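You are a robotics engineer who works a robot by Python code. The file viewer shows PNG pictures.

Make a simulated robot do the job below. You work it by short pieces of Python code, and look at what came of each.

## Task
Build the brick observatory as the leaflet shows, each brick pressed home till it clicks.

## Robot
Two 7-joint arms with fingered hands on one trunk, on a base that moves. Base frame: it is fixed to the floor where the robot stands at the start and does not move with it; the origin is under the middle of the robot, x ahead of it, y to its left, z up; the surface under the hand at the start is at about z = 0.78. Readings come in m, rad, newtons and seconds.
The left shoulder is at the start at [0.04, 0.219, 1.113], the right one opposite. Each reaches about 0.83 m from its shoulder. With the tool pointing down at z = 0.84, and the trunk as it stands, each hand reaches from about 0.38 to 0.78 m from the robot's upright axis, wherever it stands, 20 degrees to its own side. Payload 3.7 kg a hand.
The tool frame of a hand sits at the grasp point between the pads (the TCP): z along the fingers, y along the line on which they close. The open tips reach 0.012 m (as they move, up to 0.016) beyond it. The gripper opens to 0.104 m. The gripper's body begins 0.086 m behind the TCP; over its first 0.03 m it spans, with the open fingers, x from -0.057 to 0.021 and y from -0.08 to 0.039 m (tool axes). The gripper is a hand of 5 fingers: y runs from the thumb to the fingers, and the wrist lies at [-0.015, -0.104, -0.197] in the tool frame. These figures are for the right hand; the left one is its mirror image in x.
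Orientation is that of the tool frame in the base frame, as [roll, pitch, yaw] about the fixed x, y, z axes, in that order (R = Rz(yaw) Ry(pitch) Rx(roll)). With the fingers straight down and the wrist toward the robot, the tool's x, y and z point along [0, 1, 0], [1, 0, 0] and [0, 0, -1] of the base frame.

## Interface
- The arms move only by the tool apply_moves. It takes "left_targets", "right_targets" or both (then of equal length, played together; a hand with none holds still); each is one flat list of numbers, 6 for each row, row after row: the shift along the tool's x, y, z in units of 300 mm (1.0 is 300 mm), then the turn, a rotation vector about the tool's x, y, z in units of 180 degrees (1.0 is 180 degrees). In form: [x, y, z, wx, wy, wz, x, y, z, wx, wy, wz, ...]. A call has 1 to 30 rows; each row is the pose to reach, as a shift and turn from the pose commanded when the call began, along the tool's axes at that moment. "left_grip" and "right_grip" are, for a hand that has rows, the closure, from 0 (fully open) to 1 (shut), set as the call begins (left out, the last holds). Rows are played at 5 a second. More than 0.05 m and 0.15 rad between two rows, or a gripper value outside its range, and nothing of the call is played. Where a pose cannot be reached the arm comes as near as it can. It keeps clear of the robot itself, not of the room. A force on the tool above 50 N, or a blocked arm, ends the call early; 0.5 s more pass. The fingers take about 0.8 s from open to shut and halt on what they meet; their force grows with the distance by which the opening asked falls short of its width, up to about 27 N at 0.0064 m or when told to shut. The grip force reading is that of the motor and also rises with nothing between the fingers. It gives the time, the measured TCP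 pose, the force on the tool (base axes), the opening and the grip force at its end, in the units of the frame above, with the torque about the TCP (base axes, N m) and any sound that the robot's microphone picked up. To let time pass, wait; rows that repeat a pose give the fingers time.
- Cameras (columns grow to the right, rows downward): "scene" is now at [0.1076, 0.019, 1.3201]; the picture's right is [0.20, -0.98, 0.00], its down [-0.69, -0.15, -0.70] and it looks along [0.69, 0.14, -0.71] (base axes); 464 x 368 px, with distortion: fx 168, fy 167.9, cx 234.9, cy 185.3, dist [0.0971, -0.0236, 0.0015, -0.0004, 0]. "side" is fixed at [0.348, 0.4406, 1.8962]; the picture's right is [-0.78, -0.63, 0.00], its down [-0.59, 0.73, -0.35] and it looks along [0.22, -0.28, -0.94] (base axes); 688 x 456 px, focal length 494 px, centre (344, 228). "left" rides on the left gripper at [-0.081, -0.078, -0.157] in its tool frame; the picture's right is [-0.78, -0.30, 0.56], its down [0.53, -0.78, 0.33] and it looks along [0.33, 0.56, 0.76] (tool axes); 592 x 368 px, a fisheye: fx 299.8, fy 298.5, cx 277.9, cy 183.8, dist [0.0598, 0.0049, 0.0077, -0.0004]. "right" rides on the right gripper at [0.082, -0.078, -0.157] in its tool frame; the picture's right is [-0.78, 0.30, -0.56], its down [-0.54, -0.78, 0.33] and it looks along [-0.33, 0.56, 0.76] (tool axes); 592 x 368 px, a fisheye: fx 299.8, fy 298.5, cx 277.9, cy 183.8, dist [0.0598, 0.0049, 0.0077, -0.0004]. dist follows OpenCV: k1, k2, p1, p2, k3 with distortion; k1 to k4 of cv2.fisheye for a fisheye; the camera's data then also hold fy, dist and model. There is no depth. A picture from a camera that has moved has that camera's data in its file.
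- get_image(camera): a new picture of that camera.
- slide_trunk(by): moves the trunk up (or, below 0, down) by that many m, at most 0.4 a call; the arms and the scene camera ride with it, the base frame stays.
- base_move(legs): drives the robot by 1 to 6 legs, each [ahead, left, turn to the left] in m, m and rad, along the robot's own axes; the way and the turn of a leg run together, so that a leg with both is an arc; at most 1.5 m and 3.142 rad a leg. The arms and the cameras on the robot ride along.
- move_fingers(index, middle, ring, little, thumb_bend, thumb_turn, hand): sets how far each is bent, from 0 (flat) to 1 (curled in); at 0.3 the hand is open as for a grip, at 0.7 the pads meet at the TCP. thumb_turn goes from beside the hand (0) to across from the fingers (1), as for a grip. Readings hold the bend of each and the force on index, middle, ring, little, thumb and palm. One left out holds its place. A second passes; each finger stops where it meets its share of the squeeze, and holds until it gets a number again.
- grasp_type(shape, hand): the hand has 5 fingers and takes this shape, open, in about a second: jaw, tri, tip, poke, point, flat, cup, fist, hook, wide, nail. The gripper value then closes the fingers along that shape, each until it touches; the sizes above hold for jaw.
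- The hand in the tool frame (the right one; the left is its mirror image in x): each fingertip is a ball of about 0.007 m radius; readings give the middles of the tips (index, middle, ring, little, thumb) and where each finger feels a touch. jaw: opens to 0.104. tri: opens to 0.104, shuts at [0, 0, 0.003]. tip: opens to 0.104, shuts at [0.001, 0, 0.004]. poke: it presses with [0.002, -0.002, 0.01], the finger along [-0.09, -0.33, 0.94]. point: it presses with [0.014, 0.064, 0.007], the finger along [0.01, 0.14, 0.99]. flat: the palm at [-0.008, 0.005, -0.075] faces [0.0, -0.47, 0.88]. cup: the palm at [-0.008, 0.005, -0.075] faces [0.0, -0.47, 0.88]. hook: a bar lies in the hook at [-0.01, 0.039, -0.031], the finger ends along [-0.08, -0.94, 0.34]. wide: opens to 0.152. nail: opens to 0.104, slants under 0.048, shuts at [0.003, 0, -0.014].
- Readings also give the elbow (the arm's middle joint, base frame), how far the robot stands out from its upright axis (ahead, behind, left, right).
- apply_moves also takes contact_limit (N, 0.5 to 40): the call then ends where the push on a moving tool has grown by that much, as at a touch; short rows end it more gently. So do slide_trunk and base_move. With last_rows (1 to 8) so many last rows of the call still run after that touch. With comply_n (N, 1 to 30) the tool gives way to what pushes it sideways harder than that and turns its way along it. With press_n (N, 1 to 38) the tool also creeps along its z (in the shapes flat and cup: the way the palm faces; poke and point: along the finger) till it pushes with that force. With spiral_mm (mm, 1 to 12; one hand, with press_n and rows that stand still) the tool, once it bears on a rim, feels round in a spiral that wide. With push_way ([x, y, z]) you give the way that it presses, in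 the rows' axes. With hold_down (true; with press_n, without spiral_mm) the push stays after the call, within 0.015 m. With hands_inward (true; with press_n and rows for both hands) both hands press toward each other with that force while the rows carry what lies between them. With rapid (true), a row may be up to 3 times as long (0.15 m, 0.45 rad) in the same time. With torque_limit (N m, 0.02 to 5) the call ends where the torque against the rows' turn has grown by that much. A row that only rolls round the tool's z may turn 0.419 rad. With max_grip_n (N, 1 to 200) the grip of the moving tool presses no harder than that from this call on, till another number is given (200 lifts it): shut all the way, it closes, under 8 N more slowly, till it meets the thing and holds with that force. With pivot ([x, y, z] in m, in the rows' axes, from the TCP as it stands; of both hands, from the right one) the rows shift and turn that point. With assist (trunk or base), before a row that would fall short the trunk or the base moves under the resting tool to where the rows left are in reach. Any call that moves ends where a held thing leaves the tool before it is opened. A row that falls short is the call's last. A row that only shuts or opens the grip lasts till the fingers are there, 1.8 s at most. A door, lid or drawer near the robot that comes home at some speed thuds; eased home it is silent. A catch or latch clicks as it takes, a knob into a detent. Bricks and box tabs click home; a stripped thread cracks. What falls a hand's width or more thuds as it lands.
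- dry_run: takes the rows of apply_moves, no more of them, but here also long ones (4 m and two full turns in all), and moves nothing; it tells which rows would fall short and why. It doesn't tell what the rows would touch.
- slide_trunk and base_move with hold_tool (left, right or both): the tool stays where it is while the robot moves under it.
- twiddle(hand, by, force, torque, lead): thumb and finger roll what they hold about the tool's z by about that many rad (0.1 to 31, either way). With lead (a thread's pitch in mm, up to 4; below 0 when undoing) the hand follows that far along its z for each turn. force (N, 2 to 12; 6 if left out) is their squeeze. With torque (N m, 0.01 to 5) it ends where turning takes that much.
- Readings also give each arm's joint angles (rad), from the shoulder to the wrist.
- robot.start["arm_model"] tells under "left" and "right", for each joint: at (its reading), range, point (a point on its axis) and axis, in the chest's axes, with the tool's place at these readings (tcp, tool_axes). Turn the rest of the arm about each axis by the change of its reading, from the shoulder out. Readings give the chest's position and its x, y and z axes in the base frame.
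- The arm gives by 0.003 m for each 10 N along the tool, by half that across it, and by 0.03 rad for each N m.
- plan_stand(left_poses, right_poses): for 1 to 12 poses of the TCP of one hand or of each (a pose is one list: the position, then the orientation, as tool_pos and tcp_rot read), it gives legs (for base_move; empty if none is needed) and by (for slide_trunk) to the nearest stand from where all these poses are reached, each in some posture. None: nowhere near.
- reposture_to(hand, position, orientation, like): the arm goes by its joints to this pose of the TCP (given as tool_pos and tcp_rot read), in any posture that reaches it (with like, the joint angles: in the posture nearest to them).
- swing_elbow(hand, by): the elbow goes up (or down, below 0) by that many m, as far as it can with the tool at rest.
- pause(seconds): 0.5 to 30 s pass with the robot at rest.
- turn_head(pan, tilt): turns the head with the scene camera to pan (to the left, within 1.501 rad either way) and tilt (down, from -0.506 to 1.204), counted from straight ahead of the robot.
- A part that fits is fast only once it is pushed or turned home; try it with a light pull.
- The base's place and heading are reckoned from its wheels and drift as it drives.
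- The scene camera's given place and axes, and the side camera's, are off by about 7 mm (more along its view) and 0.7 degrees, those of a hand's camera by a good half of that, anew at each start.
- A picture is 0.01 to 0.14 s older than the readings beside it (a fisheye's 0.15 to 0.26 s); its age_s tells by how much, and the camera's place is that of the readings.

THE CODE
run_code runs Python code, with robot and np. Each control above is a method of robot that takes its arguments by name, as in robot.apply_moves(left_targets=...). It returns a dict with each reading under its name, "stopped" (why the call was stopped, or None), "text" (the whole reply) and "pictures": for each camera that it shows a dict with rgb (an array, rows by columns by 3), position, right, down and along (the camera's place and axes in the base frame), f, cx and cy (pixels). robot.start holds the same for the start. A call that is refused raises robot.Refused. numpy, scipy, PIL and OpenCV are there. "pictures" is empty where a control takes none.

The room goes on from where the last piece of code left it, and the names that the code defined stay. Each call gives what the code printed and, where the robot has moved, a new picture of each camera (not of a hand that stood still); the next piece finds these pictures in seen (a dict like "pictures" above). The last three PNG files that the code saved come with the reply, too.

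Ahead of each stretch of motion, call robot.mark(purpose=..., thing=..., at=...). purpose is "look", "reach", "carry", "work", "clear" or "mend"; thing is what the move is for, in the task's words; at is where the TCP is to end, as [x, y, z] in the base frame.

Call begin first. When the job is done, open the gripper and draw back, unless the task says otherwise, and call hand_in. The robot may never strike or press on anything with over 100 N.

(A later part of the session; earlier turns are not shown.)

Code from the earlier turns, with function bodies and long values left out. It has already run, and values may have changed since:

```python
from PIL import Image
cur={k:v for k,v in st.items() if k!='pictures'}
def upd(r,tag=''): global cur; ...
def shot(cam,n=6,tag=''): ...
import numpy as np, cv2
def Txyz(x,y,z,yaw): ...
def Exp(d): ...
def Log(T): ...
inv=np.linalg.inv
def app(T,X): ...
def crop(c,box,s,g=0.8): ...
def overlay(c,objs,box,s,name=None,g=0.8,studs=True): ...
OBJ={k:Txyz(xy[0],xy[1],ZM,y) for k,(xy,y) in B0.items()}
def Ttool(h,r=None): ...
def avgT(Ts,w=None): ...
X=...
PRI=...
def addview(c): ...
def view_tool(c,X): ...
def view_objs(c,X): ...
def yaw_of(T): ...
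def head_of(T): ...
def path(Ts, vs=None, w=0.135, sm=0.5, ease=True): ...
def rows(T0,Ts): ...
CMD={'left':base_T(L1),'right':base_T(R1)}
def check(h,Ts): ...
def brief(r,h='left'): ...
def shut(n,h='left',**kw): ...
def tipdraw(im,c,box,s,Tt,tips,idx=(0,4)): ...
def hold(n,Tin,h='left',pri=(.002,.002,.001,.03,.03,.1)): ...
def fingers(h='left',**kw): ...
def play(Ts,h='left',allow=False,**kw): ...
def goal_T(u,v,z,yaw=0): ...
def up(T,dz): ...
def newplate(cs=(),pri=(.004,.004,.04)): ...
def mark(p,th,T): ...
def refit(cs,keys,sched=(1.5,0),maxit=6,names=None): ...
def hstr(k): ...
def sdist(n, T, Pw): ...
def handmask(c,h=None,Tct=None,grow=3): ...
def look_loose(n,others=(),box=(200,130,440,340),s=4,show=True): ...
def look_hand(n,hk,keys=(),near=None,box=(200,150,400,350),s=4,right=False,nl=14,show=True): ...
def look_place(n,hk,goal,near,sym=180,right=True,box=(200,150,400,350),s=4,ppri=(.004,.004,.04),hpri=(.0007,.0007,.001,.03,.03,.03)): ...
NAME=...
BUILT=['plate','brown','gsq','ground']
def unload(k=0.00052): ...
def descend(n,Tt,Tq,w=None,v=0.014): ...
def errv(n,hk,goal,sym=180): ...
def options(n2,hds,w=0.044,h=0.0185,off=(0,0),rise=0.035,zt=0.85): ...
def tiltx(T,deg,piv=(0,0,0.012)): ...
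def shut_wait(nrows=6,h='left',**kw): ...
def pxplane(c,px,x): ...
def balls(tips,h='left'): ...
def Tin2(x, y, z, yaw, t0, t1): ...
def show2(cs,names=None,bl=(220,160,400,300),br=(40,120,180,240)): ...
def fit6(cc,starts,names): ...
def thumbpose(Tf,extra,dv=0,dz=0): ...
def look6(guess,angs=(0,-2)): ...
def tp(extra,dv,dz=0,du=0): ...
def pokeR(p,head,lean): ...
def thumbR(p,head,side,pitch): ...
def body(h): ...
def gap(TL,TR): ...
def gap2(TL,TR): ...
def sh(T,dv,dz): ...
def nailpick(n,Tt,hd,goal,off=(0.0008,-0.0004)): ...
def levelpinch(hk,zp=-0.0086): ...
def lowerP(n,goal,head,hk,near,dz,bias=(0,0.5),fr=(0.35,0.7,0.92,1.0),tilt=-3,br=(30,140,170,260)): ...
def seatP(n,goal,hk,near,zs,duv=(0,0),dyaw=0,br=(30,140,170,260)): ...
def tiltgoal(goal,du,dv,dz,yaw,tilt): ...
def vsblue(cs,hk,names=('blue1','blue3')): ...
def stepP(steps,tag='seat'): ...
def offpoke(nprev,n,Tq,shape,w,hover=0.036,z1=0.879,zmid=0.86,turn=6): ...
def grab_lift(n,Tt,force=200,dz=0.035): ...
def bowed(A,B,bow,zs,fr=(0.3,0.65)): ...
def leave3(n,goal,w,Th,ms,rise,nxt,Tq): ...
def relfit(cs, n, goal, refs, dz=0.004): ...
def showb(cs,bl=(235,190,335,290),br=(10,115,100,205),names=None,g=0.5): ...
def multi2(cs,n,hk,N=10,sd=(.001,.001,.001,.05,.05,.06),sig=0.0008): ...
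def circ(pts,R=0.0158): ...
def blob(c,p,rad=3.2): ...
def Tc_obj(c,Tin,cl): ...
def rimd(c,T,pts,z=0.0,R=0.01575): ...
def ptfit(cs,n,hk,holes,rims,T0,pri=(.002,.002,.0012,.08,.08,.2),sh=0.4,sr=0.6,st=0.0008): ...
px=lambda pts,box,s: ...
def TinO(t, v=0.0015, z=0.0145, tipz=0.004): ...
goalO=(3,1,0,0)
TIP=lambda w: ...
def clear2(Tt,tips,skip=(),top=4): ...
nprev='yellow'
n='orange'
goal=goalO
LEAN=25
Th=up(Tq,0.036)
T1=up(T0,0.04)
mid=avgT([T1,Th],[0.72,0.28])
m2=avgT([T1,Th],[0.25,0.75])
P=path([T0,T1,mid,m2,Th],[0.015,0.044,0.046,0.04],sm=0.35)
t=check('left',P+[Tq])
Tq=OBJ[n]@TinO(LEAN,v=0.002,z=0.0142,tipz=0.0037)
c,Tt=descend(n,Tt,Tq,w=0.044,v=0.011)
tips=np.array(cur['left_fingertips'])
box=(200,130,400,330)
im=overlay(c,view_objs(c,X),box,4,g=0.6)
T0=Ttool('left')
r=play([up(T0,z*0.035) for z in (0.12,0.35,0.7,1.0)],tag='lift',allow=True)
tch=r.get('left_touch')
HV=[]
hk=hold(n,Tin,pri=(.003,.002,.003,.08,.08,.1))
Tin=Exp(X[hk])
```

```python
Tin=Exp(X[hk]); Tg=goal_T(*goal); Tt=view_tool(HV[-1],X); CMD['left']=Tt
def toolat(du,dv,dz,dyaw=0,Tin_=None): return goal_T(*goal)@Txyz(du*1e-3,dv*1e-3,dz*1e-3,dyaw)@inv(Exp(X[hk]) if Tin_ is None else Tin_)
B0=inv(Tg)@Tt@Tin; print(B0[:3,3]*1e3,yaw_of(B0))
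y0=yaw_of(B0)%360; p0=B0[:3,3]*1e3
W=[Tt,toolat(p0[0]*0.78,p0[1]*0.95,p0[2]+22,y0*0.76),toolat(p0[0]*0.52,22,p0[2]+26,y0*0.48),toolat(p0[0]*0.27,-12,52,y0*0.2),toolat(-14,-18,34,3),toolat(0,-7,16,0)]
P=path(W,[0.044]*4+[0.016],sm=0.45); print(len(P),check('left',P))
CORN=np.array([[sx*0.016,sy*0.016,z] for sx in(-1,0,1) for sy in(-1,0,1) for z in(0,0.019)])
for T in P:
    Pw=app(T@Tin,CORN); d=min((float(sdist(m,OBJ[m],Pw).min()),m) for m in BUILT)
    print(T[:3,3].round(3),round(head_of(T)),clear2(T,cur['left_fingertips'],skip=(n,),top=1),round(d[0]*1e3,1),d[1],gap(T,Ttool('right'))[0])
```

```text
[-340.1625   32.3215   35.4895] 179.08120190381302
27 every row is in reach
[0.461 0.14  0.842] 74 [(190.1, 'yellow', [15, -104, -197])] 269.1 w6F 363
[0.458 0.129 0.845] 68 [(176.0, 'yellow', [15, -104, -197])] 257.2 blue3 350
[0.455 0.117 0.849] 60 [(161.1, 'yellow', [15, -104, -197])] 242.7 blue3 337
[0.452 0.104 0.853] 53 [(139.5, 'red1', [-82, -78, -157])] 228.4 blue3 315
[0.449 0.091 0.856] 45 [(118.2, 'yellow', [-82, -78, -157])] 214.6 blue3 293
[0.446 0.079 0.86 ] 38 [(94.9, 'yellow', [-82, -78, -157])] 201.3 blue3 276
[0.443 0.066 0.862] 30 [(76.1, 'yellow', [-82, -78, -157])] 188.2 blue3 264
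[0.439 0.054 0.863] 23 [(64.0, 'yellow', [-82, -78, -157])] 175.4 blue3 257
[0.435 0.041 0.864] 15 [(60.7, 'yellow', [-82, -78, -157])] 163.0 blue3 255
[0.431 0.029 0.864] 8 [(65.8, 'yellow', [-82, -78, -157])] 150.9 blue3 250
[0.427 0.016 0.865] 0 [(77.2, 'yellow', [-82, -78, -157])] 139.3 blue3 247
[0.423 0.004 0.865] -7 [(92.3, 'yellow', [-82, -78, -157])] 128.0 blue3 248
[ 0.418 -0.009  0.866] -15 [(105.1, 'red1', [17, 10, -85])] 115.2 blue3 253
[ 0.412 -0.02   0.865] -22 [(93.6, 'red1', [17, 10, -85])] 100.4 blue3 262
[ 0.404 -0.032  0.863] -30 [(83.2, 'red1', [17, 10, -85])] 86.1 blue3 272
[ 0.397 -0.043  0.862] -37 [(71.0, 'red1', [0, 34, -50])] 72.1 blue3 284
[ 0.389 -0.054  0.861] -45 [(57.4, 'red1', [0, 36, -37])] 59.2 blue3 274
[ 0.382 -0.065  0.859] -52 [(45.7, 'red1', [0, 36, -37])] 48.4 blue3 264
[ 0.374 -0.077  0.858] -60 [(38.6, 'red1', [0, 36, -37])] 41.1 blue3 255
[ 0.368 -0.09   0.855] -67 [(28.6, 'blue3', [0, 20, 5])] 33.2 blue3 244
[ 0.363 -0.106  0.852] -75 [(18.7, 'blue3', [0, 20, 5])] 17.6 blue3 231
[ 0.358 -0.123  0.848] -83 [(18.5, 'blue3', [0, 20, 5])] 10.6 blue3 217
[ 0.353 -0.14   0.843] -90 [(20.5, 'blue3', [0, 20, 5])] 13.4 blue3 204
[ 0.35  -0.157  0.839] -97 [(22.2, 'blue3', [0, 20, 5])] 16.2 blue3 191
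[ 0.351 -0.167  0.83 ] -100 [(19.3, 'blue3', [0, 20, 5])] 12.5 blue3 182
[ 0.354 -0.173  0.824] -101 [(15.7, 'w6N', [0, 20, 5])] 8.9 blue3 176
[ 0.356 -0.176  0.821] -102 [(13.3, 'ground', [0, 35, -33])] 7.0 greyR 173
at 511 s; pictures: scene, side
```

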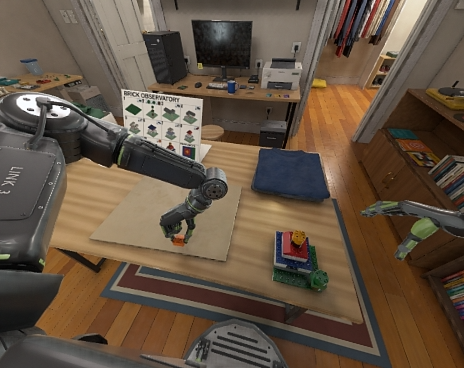

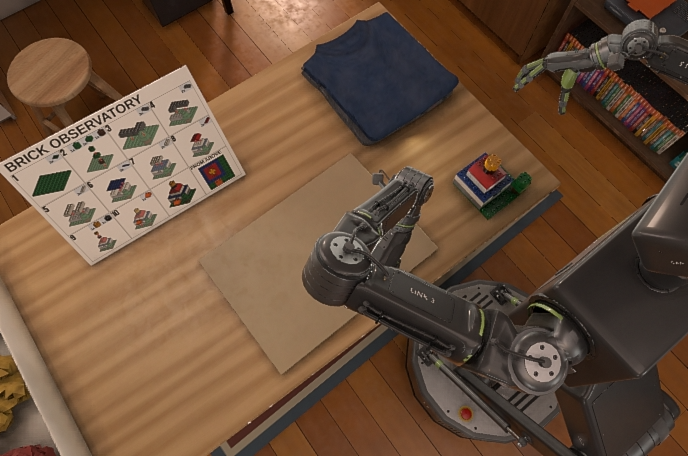

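```python
print(OBJ['plate'][:2,3],yaw_of(OBJ['plate']))
kp=newplate(pri=(.004,.004,.05)); cr=shot('right',10); addview(cr); cr['mask']=handmask(cr); cr['skip']=[n]
PRI['v_%d'%cr['id']]=[.0005]*3+[.002]*3
refit([cr],[kp],(2,1.5,1,0.5,0),5,names=BUILT); print(X[kp],yaw_of(OBJ['plate']),{m:round(float(o['chi']),1) for m,o in cr['obs'].items()})
box=(10,110,210,310); Image.fromarray(np.hstack([overlay(cr,[o for o in view_objs(cr,X) if o[0] in BUILT],box,4,g=0.55,studs=False),crop(cr,box,4,0.55)])).save('b.png')
Tg=goal_T(*goal); B0=inv(Tg)@Tt@Tin; y0=yaw_of(B0)%360; p0=B0[:3,3]*1e3
W=[Tt,toolat(p0[0]*0.78,p0[1]*0.95,p0[2]+22,y0*0.76),toolat(p0[0]*0.52,20,p0[2]+26,y0*0.48),toolat(p0[0]*0.27,-19,52,y0*0.2),toolat(-14,-22,34,3),toolat(0,-9,17,0)]
P=path(W,[0.044]*4+[0.016],sm=0.45); t=check('left',P); print(len(P),t)
if t.startswith('every'):
    near=BUILT+[n]; mark('carry',NAME[n],toolat(0,0,0)); r=play(P,tag='carry'); print(r.get('left_touch'))
    hk,cs=look_place(n,hk,goal,near,sym=360,hpri=(.001,.001,.002,.06,.04,.03),box=(180,110,420,350),s=4)
```

```text
[ 0.4064 -0.2049] -101.64870977235022
[ 0.4053 -0.2031 -1.8064] -103.50037060017175 {'greyFL': 0.3, 'red1': 0.5, 'red2': 1.0, 'gsq': 0.6, 'w4N': 1.2, 'w6N': 1.2, 'blue1': 0.8, 'blue2': 1.0, 'blue3': 0.7, 'black': 0.5, 'brown': 0.5, 'yellow': 0.7, 'ground': 0.8, 'greyR': 0.5, 'plate': 1.0}
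27 left hand would fall short: row 26, 27 (row 26: joint 2, 6 at its end (1 is at the shoulder); short by 0.008 m and 4.73 rad; another posture of the arm reaches the last pose; with assist the robot looks for a place from which the rows are in reach)
at 511 s; pictures: scene, side, b.png
```

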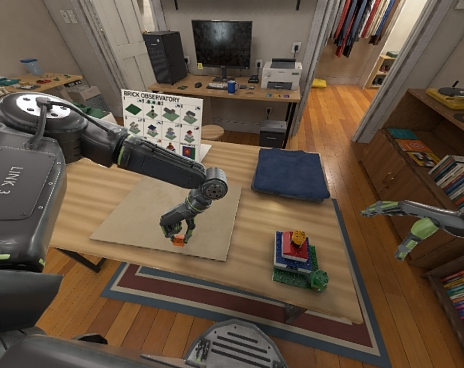

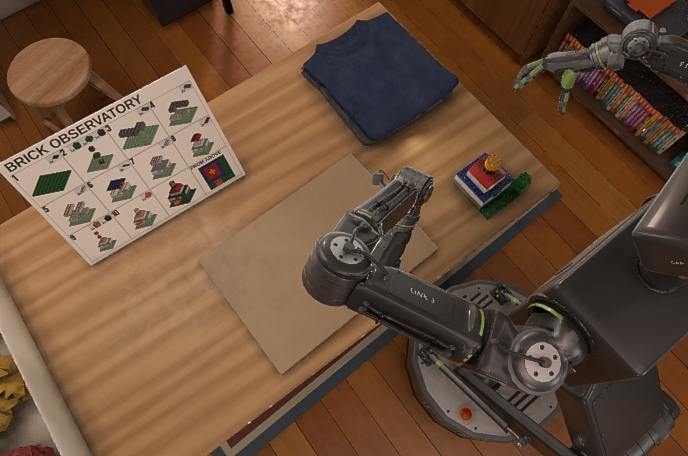

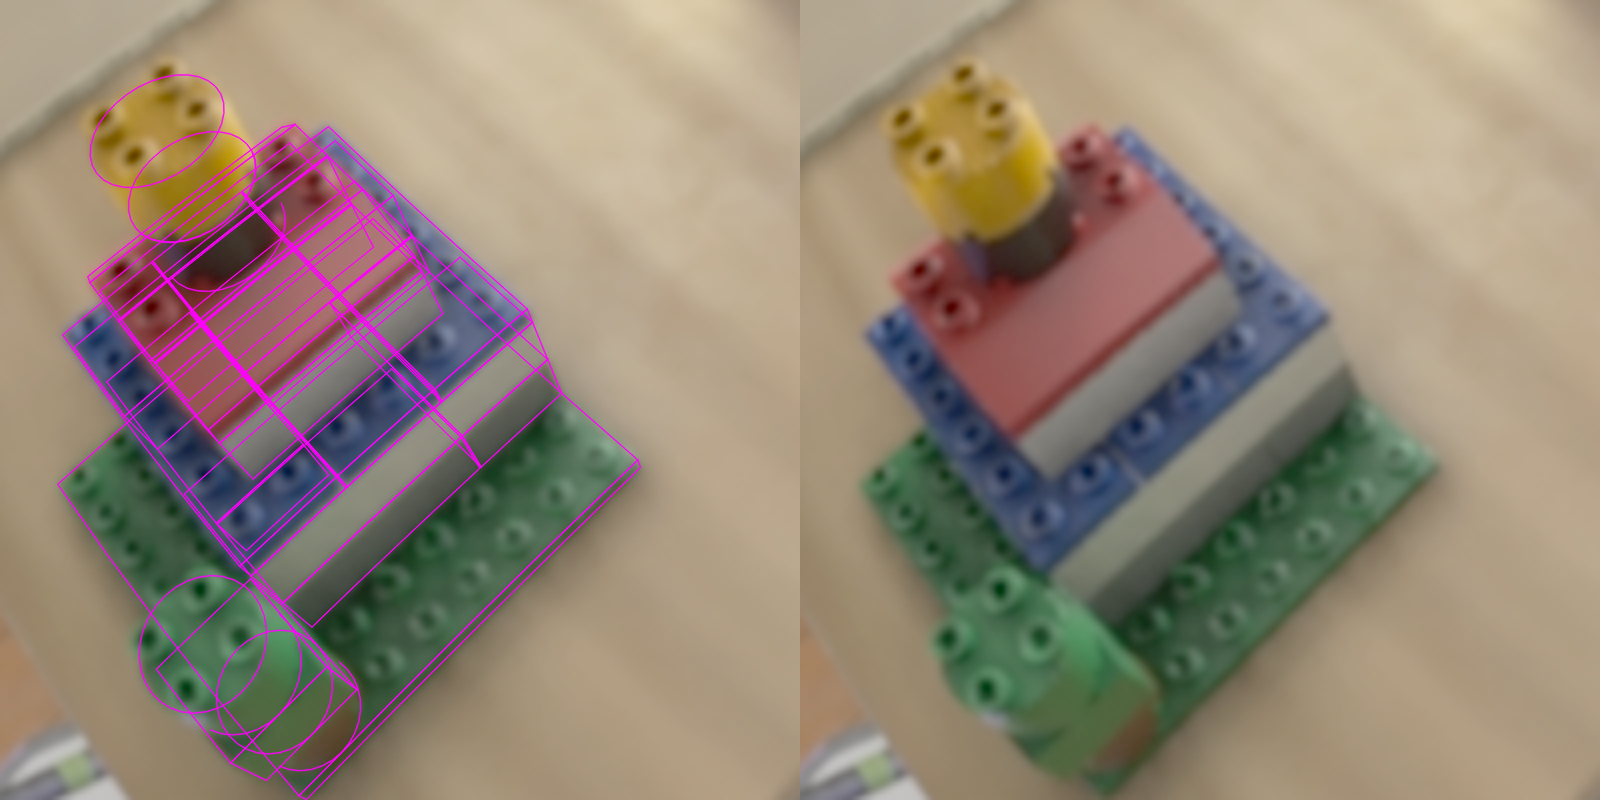

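```python
_rows=rows
def rows(T0,Ts):
    A=np.array(_rows(T0,Ts)).reshape(-1,6)
    for i in range(1,len(A)):
        w=A[i,3:]; nw=np.linalg.norm(w)
        if nw>0.5 and w@A[i-1,3:]<0: A[i,3:]=w/nw*(nw-2)
    return [float(x) for x in A.ravel()]
print(np.array(rows(CMD['left'],P)).reshape(-1,6)[-4:])
print(check('left',P+[toolat(0,-2,8),toolat(0,0,0),toolat(0,0,-12)]))
```

```text
[[ 0.1378 -1.0525  0.0773 -0.4316  0.0114  0.8772]
 [ 0.1123 -1.0863  0.0939 -0.4396  0.011   0.8932]
 [ 0.0894 -1.1039  0.1062 -0.4425  0.0109  0.899 ]
 [ 0.0778 -1.1125  0.1123 -0.4439  0.0108  0.9018]]
every row is in reach
at 511 s; pictures: scene, side
```

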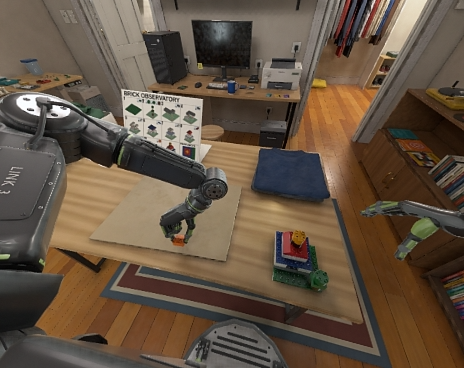

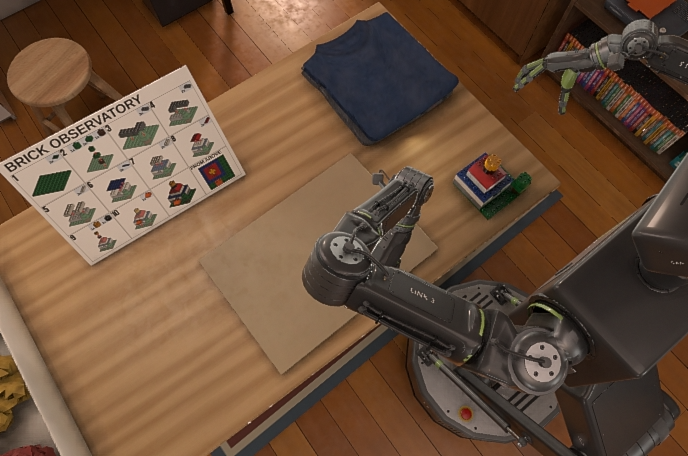

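```python
W=[Tt,toolat(p0[0]*0.78,p0[1]*0.95,p0[2]+22,y0*0.76),toolat(p0[0]*0.52,20,p0[2]+26,y0*0.48),toolat(p0[0]*0.27,-19,52,y0*0.21),toolat(-14,-22,34,6),toolat(0,-10,17,3)]
P=path(W,[0.044]*4+[0.016],sm=0.45); t=check('left',P); print(len(P),t,np.linalg.norm(rows(CMD['left'],P)[-3:]))
if t.startswith('every'):
    near=BUILT+[n]; mark('carry',NAME[n],toolat(0,0,0)); r=play(P,tag='carry'); print(r.get('left_touch'))
    hk,cs=look_place(n,hk,goal,near,sym=360,hpri=(.001,.001,.002,.06,.04,.03),box=(180,110,420,350),s=4)
    box=(10,160,150,300); Image.fromarray(np.hstack([overlay(cs[1],[o for o in view_objs(cs[1],X) if o[0] in (n,'plate')],box,6,g=0.55,studs=False),crop(cs[1],box,6,0.55)])).save('b.png')
```

```text
27 every row is in reach 0.988461845035569
t 516.6 stop None p [ 0.3536 -0.1726  0.8213] head -100.2 tilt 27.4 F [-0.1, 0.8, -0.4] M [-0.04, 0.0, -0.01] w 0.024 gf 27.1 ff [25.4, 0.1, 0.0, 0.0, 25.3, 0.1]
   > left_touch: [[0.0002, 0.0163, 0.0036], -, -, -, [0.0001, -0.0141, 0.0031]]
   > left joints allow a turn about the tool's z of: [0.698, -0.698]
[[0.0002, 0.0163, 0.0036], None, None, None, [0.0001, -0.0141, 0.0031]]
in hand [-8.3  1.3 14.5] yaw 90.3 tilt [25.5 -0.4] sd [0.3 0.3 0.6] [ 0.4053 -0.2025 -1.8074] | du 0.7 dv -9.2 dz 16.7 mm, yaw 2.7, tilt (0.9 -1.0) chi {'w6F': 0.6, 'greyM': 0.3, 'greyL': 0.4, 'gsq': 0.5, 'w6N': 0.5, 'blue1': 0.6, 'blue2': 0.6, 'brown': 0.6, 'orange': 0.3, 'plate': 1.1, 'ground': 0.4, 'blue3': 0.4}
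at 517 s; pictures: scene, left, side, a.png, b.png
```

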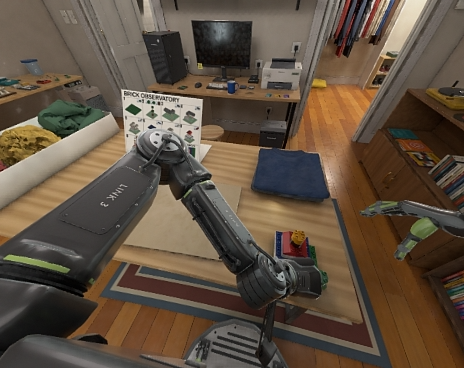

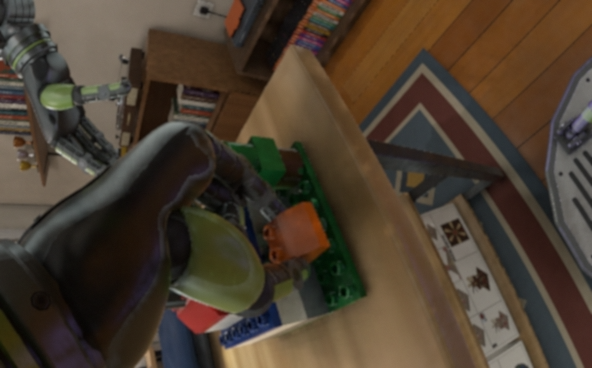

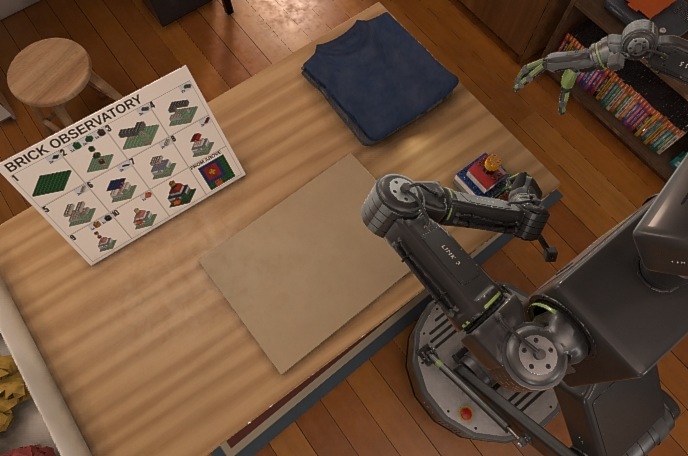

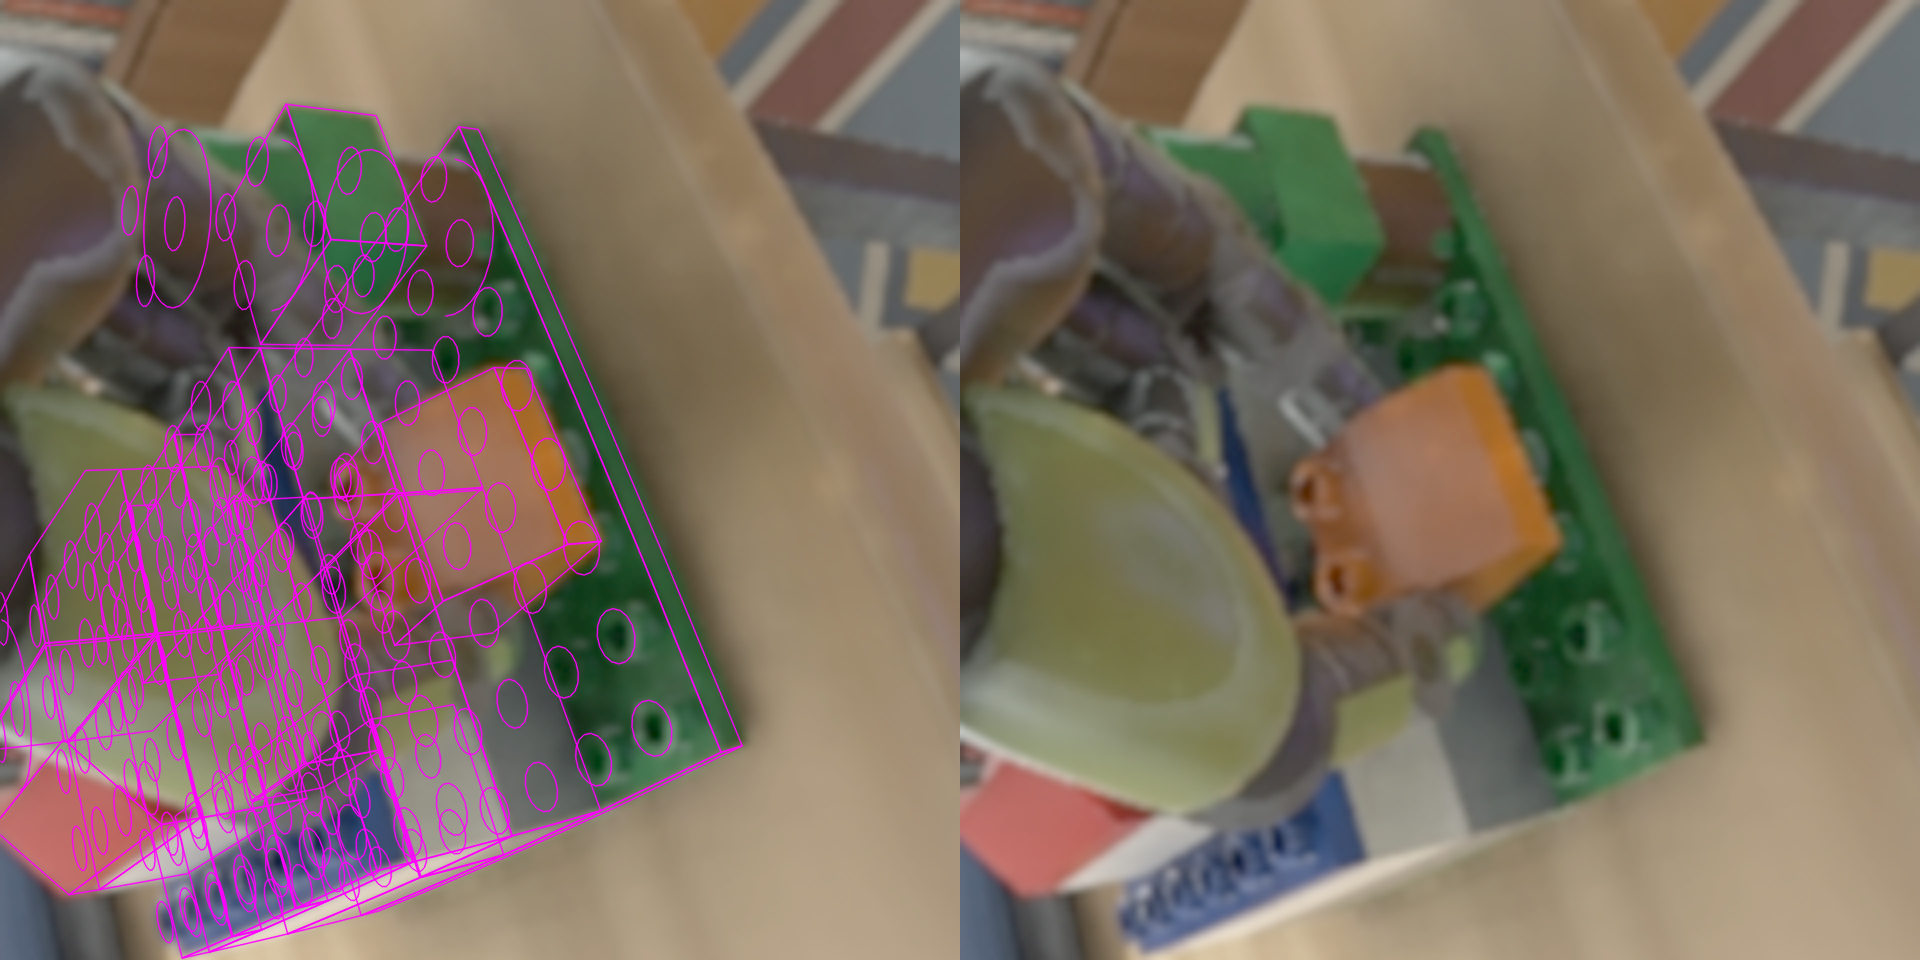

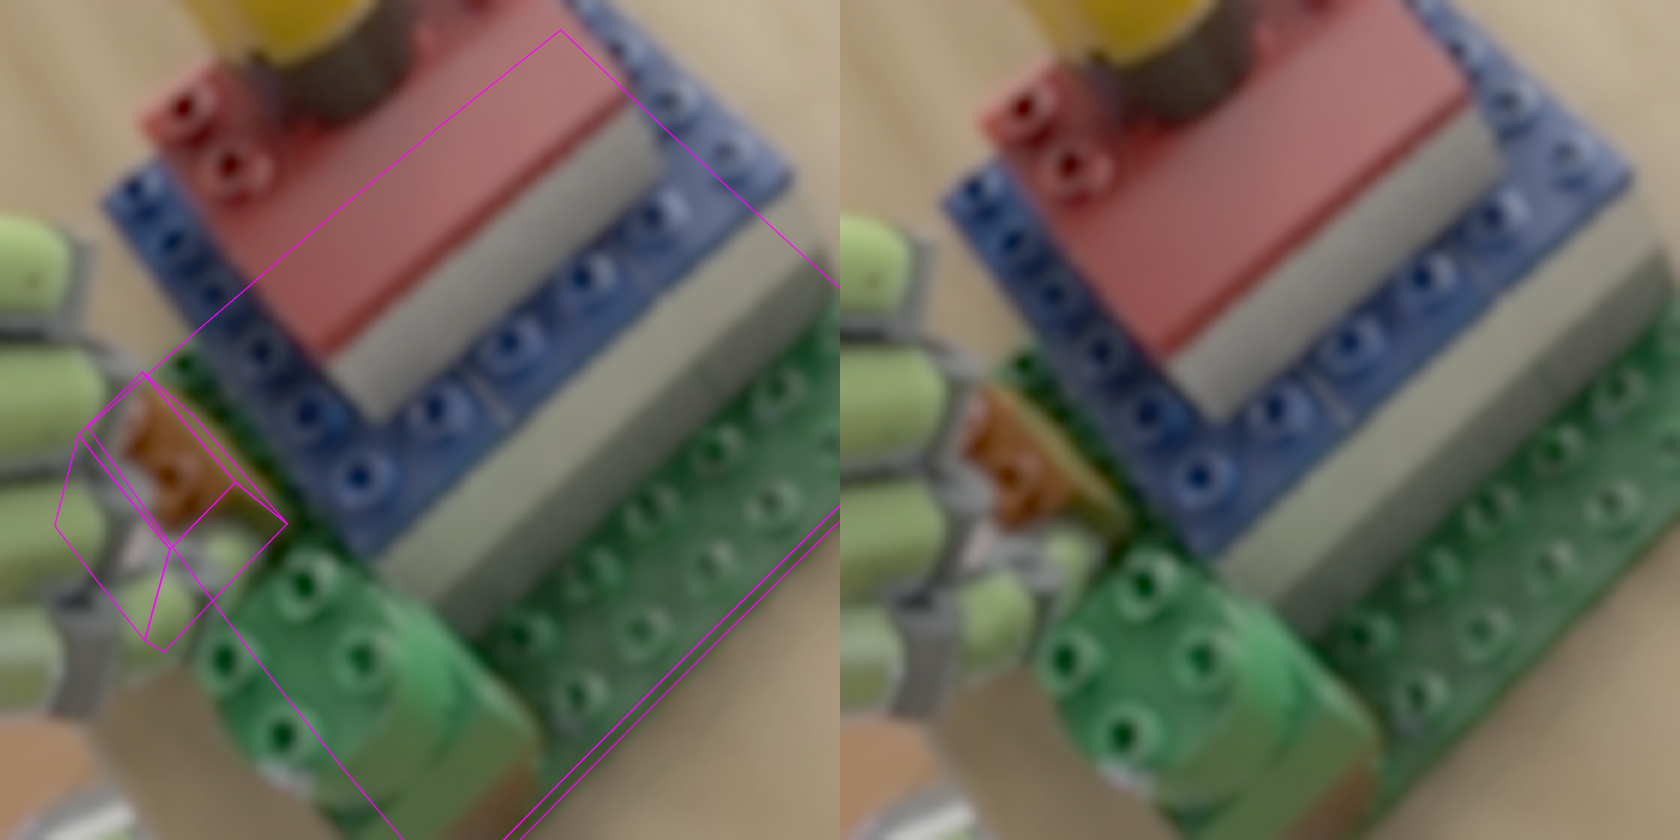

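```python
def showO(cs,bl=(245,175,375,305),br=(15,205,85,275),g=0.5):
    ol=[o for o in view_objs(cs[0],X) if o[0] in (n,'plate')]; 
    a=overlay(cs[0],ol,bl,6,g=g); b=overlay(cs[1],[o for o in view_objs(cs[1],X) if o[0] in (n,'blue3')],br,11,g=g,studs=True)
    a2=crop(cs[0],bl,6,g); b2=crop(cs[1],br,11,g); h_=min(len(a),len(b))
    Image.fromarray(np.vstack([np.hstack([a[:h_],b[:h_]]),np.hstack([a2[:h_],b2[:h_]])])).save('a.png')
Tt=view_tool(HV[-1],X); CMD['left']=Tt
Tin=avgT([Exp(X[hk]),Tin],[0.6,0.4]); X[hk][:]=Log(Tin); print(hstr(hk))
P=path([Tt,toolat(0,-3.5,11.5),toolat(0,-1.5,8.5)],[0.006,0.003],w=0.05,sm=0.3,ease=False); print(len(P))
r=play(P,tag='lower')
hk,cs=look_place(n,hk,goal,near,sym=360,ppri=(.001,.001,.01),hpri=(.0006,.0006,.0008,.02,.02,.02),box=(180,110,420,350),s=4)
print(errv(n,hk,goal,360),cur['left_touch']); showO(cs)
```

```text
in hand [-8.1  1.6 15. ] yaw 90.0 tilt [25.8 -0.6] sd [0.3 0.3 0.6]
3
t 517.5 stop None p [ 0.3609 -0.1725  0.8141] head -103.5 tilt 26.8 F [0.3, -0.2, 0.2] M [-0.01, 0.02, 0.0] w 0.024 gf 26.8 ff [25.3, 0.1, 0.0, 0.1, 25.4, 0.1]
   > left_touch: [[-0.0002, 0.0169, 0.0039], -, -, -, [0.0, -0.0152, 0.0032]]
   > left joints allow a turn about the tool's z of: [0.698, -0.873]
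in hand [-8.2  1.2 14.6] yaw 90.6 tilt [25.5 -0.5] sd [0.2 0.2 0.4] [ 0.4055 -0.2033 -1.8074] | du -1.8 dv -3.1 dz 9.7 mm, yaw -0.9, tilt (0.2 -0.4) chi {'w6F': 0.6, 'greyM': 0.8, 'greyL': 0.5, 'gsq': 0.7, 'w6N': 0.3, 'blue1': 0.2, 'blue2': 0.4, 'brown': 0.5, 'ground': 0.4, 'orange': 0.3, 'plate': 0.5}
(array([-1.8226, -3.1473,  9.6979]), -0.8981787020642287, array([ 0.2291, -0.3689])) [[-0.0002, 0.0169, 0.0039], None, None, None, [0.0, -0.0152, 0.0032]]
at 518 s; pictures: scene, left, side, a.png
```

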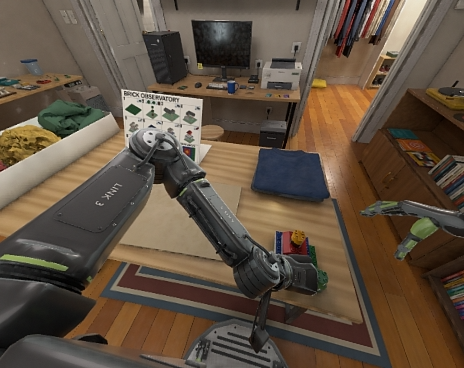

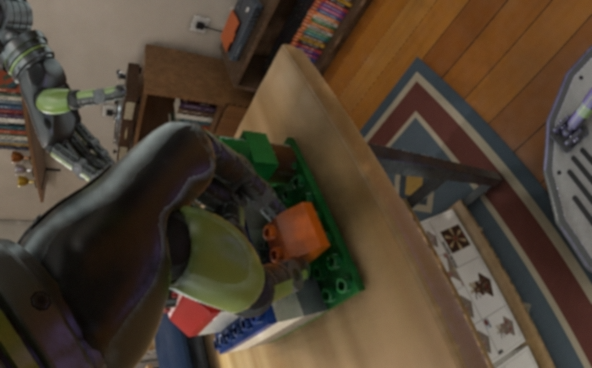

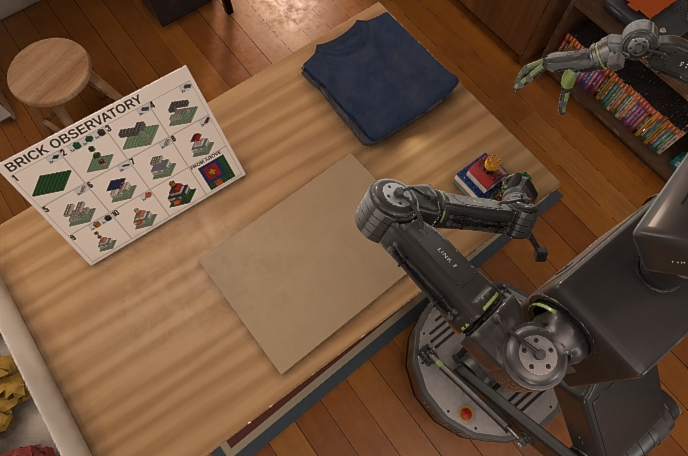

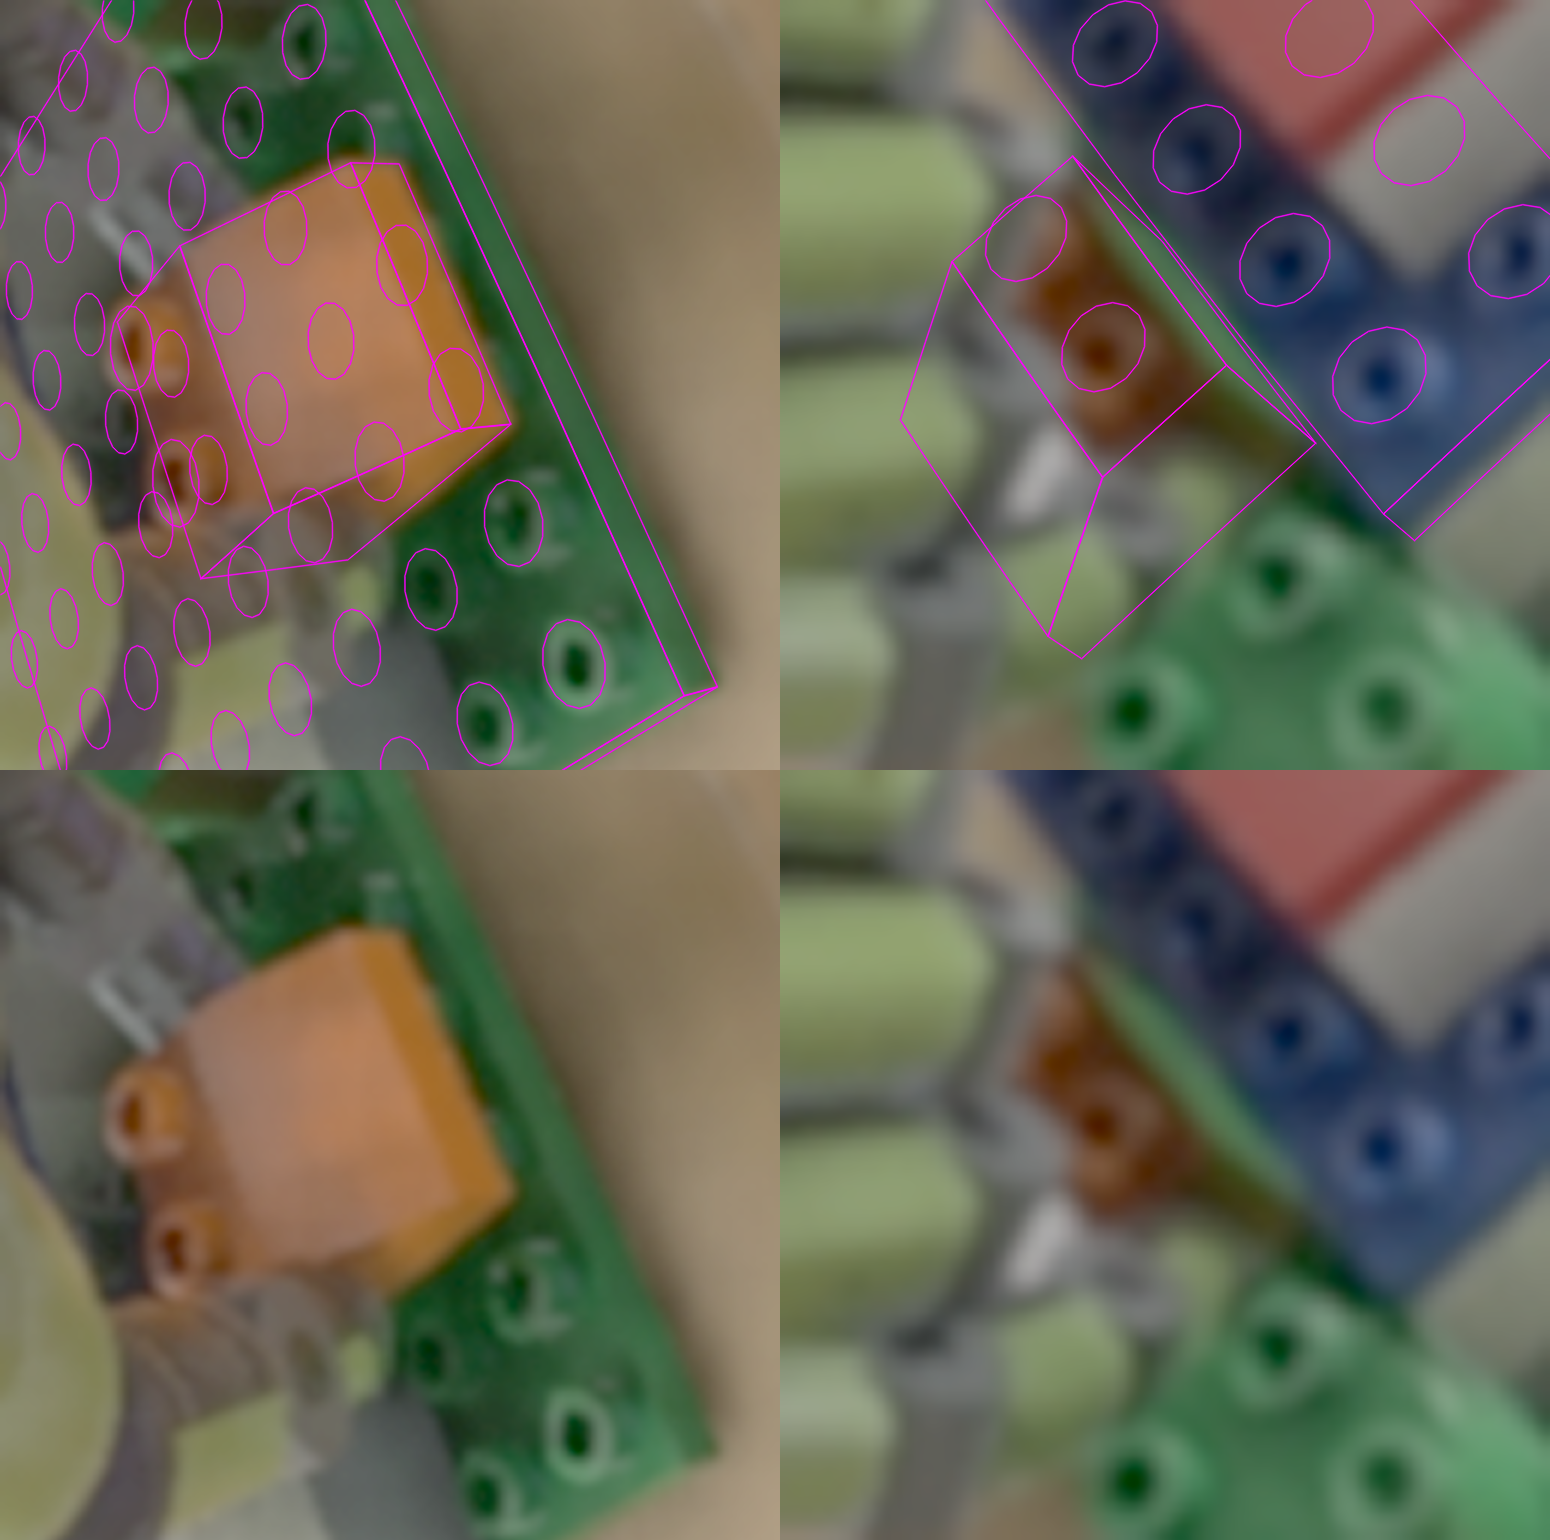

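```python
Tt=view_tool(HV[-1],X); CMD['left']=Tt
P=[avgT([Tt,toolat(0.1,0.3,8.0,0.3)],[0.4,0.6]),toolat(0.1,0.3,7.5,0.3),toolat(0.1,0.3,6.5,0.3)]
r=play(P,tag='lower',allow=True)
hk,cs=look_place(n,hk,goal,near,sym=360,ppri=(.001,.001,.01),hpri=(.0006,.0006,.0008,.02,.02,.02),box=(180,110,420,350),s=4)
print(errv(n,hk,goal,360),cur['left_touch']); showO(cs)
```

```text
t 518.3 stop None p [ 0.3635 -0.1758  0.8107] head -102.8 tilt 26.8 F [-0.2, 0.4, -0.1] M [0.03, 0.01, -0.02] w 0.024 gf 26.8 ff [25.5, 0.0, 0.0, 0.1, 25.5, 0.0]
   > left_touch: [[-0.0005, 0.017, 0.004], -, -, -, [0.0002, -0.0149, 0.002]]
   > left joints allow a turn about the tool's z of: [0.698, -0.873]
in hand [-8.4  1.2 14.2] yaw 90.6 tilt [25.5 -0.7] sd [0.2 0.2 0.4] [ 0.4051 -0.2032 -1.8082] | du 0.4 dv -0.1 dz 6.8 mm, yaw -0.2, tilt (-0.1 -0.3) chi {'w6F': 0.8, 'greyM': 0.6, 'greyL': 0.6, 'gsq': 1.0, 'w6N': 0.3, 'blue1': 0.5, 'blue2': 0.2, 'brown': 0.7, 'ground': 0.5, 'orange': 0.2, 'plate': 0.7}
(array([ 0.4177, -0.0906,  6.8462]), -0.19415571366630502, array([-0.1487, -0.3379])) [[-0.0005, 0.017, 0.004], None, None, None, [0.0002, -0.0149, 0.002]]
at 518 s; pictures: scene, left, side, a.png
```

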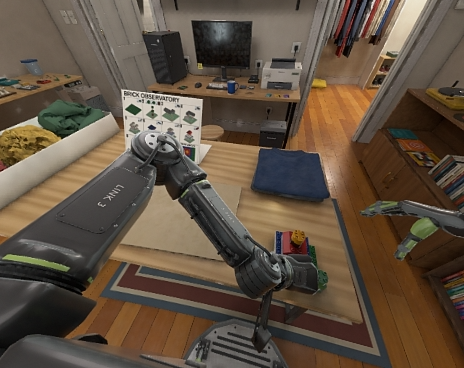

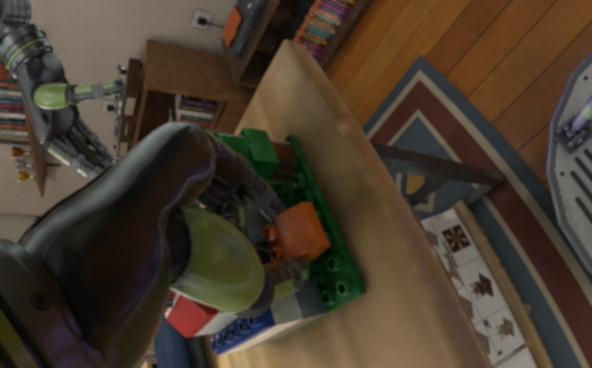

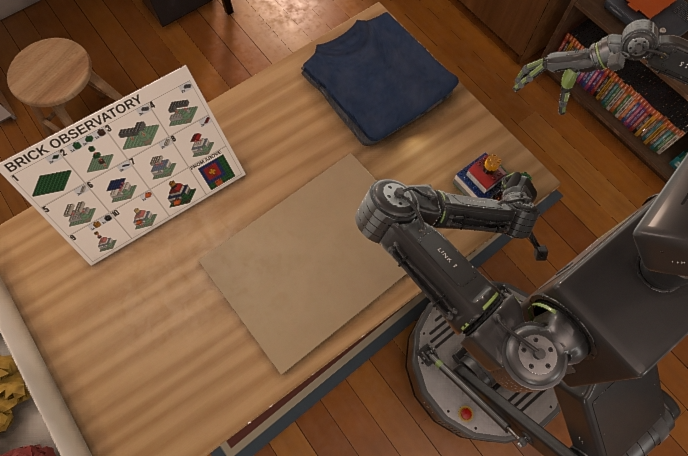

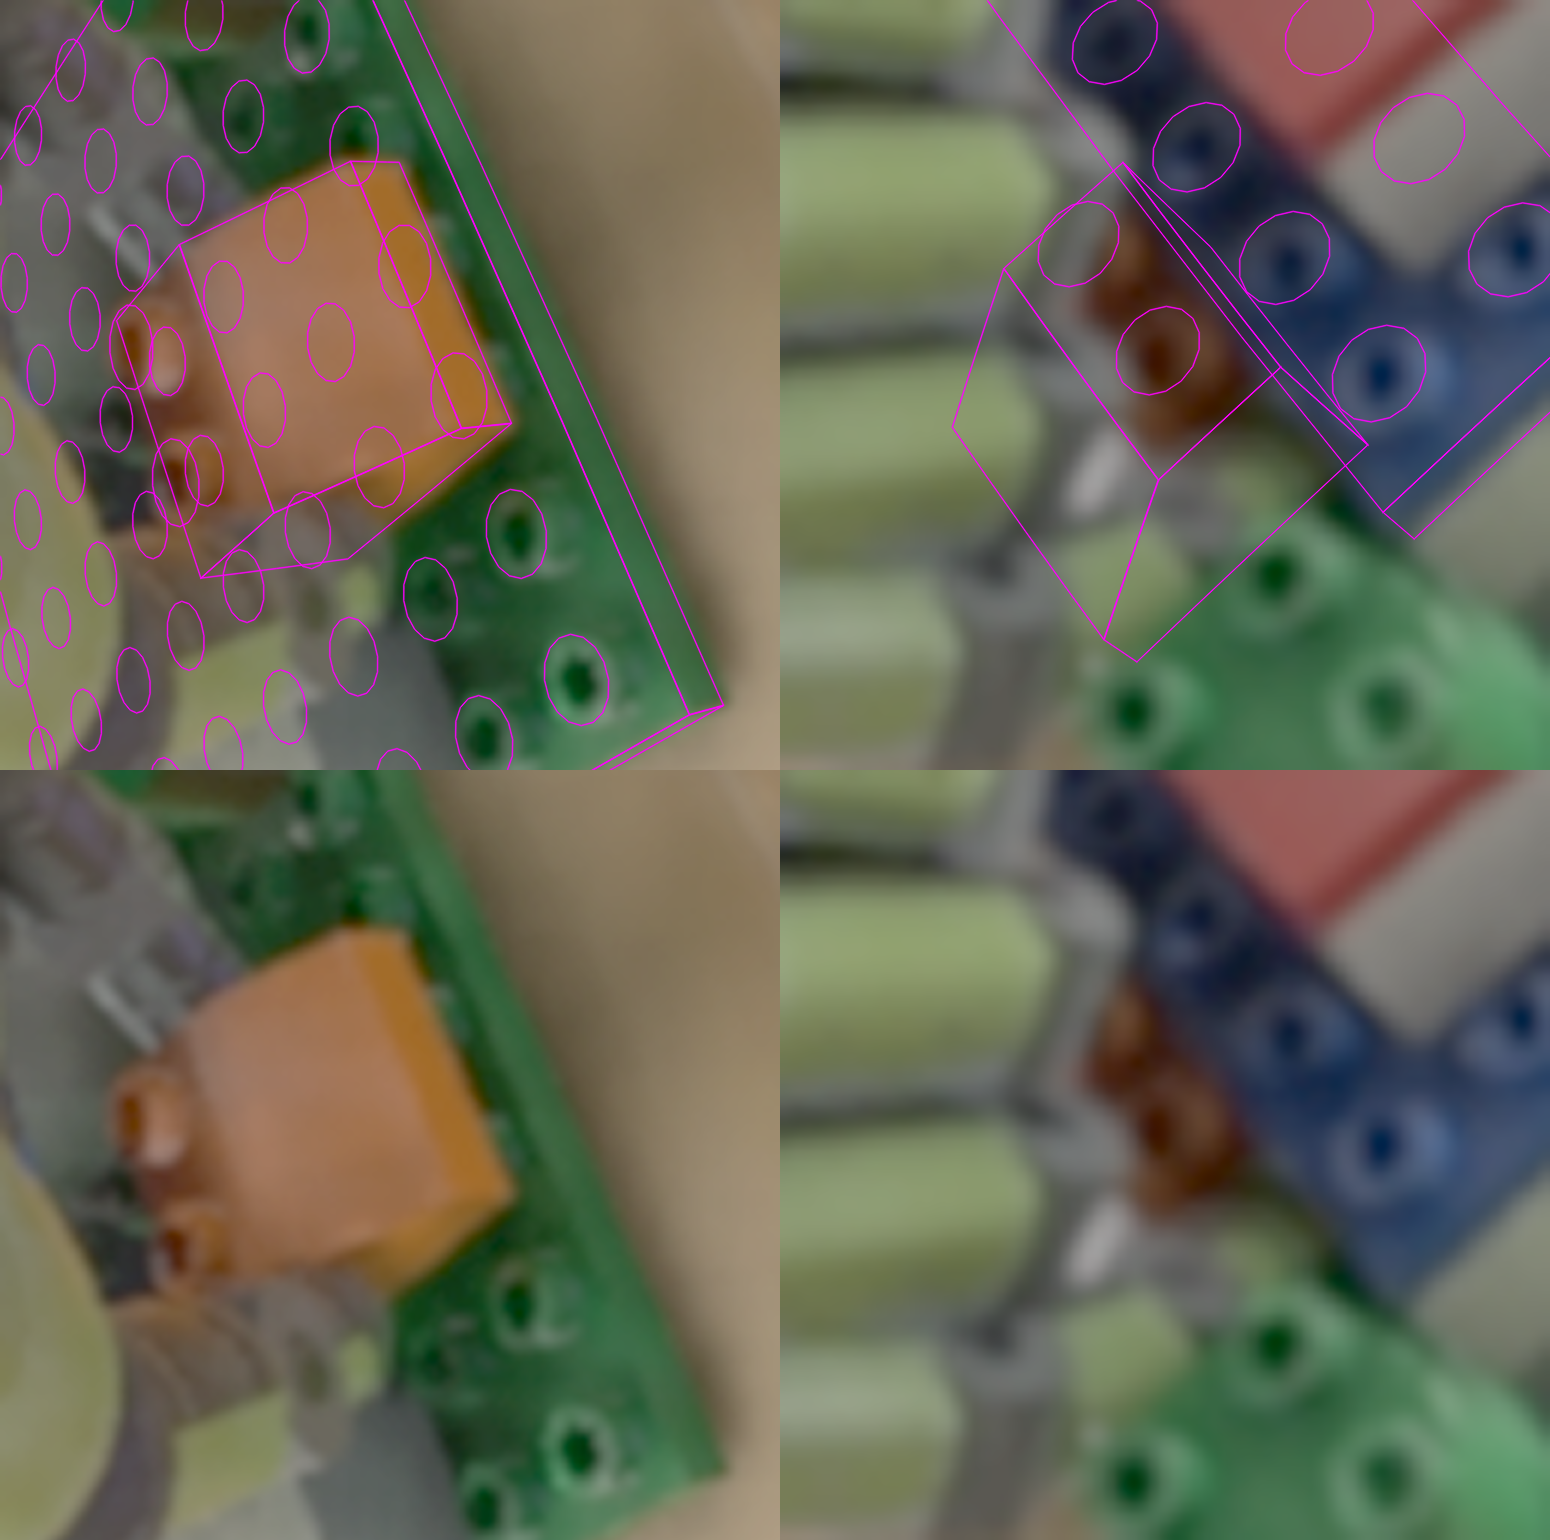

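```python
Tt=view_tool(HV[-1],X); CMD['left']=Tt
mark('work',NAME[n],toolat(0,0,0))
r=play([toolat(-0.2,0.1,z) for z in (6,4.8,3.2,1.8,1.0)],tag='seat',allow=True)
hk,cs=look_place(n,hk,goal,near,sym=360,ppri=(.0015,.0015,.015),hpri=(.0007,.0007,.001,.03,.03,.03),box=(180,110,420,350),s=4)
print(errv(n,hk,goal,360),cur['left_touch'],cur['left_finger forces']); showO(cs)
```

```text
t 519.8 stop None p [ 0.3644 -0.1752  0.8057] head -102.2 tilt 26.3 F [-0.1, 0.0, 2.6] M [0.0, 0.07, 0.03] w 0.024 gf 27.4 ff [25.8, 0.1, 0.0, 0.0, 26.4, 0.0]
   > left_touch: [[0.0004, 0.0169, 0.004], -, -, -, [0.0009, -0.0153, 0.0035]]
   > left joints allow a turn about the tool's z of: [0.698, -0.873]
in hand [-7.9  0.7 13.4] yaw 91.5 tilt [25.4  0.7] sd [0.3 0.3 0.5] [ 0.4056 -0.2026 -1.809 ] | du 0.2 dv -0.3 dz 3.4 mm, yaw 0.1, tilt (1.1 0.2) chi {'w6F': 0.6, 'greyM': 0.5, 'greyL': 0.4, 'gsq': 1.1, 'blue1': 0.3, 'blue2': 0.3, 'brown': 0.7, 'ground': 0.6, 'orange': 0.4, 'plate': 0.4, 'w6N': 0.4}
(array([ 0.2069, -0.2511,  3.4298]), 0.06654817286147363, array([1.0785, 0.1548])) [[0.0004, 0.0169, 0.004], None, None, None, [0.0009, -0.0153, 0.0035]] [25.8, 0.1, 0.0, 0.0, 26.4, 0.0]
at 520 s; pictures: scene, left, side, a.png
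```

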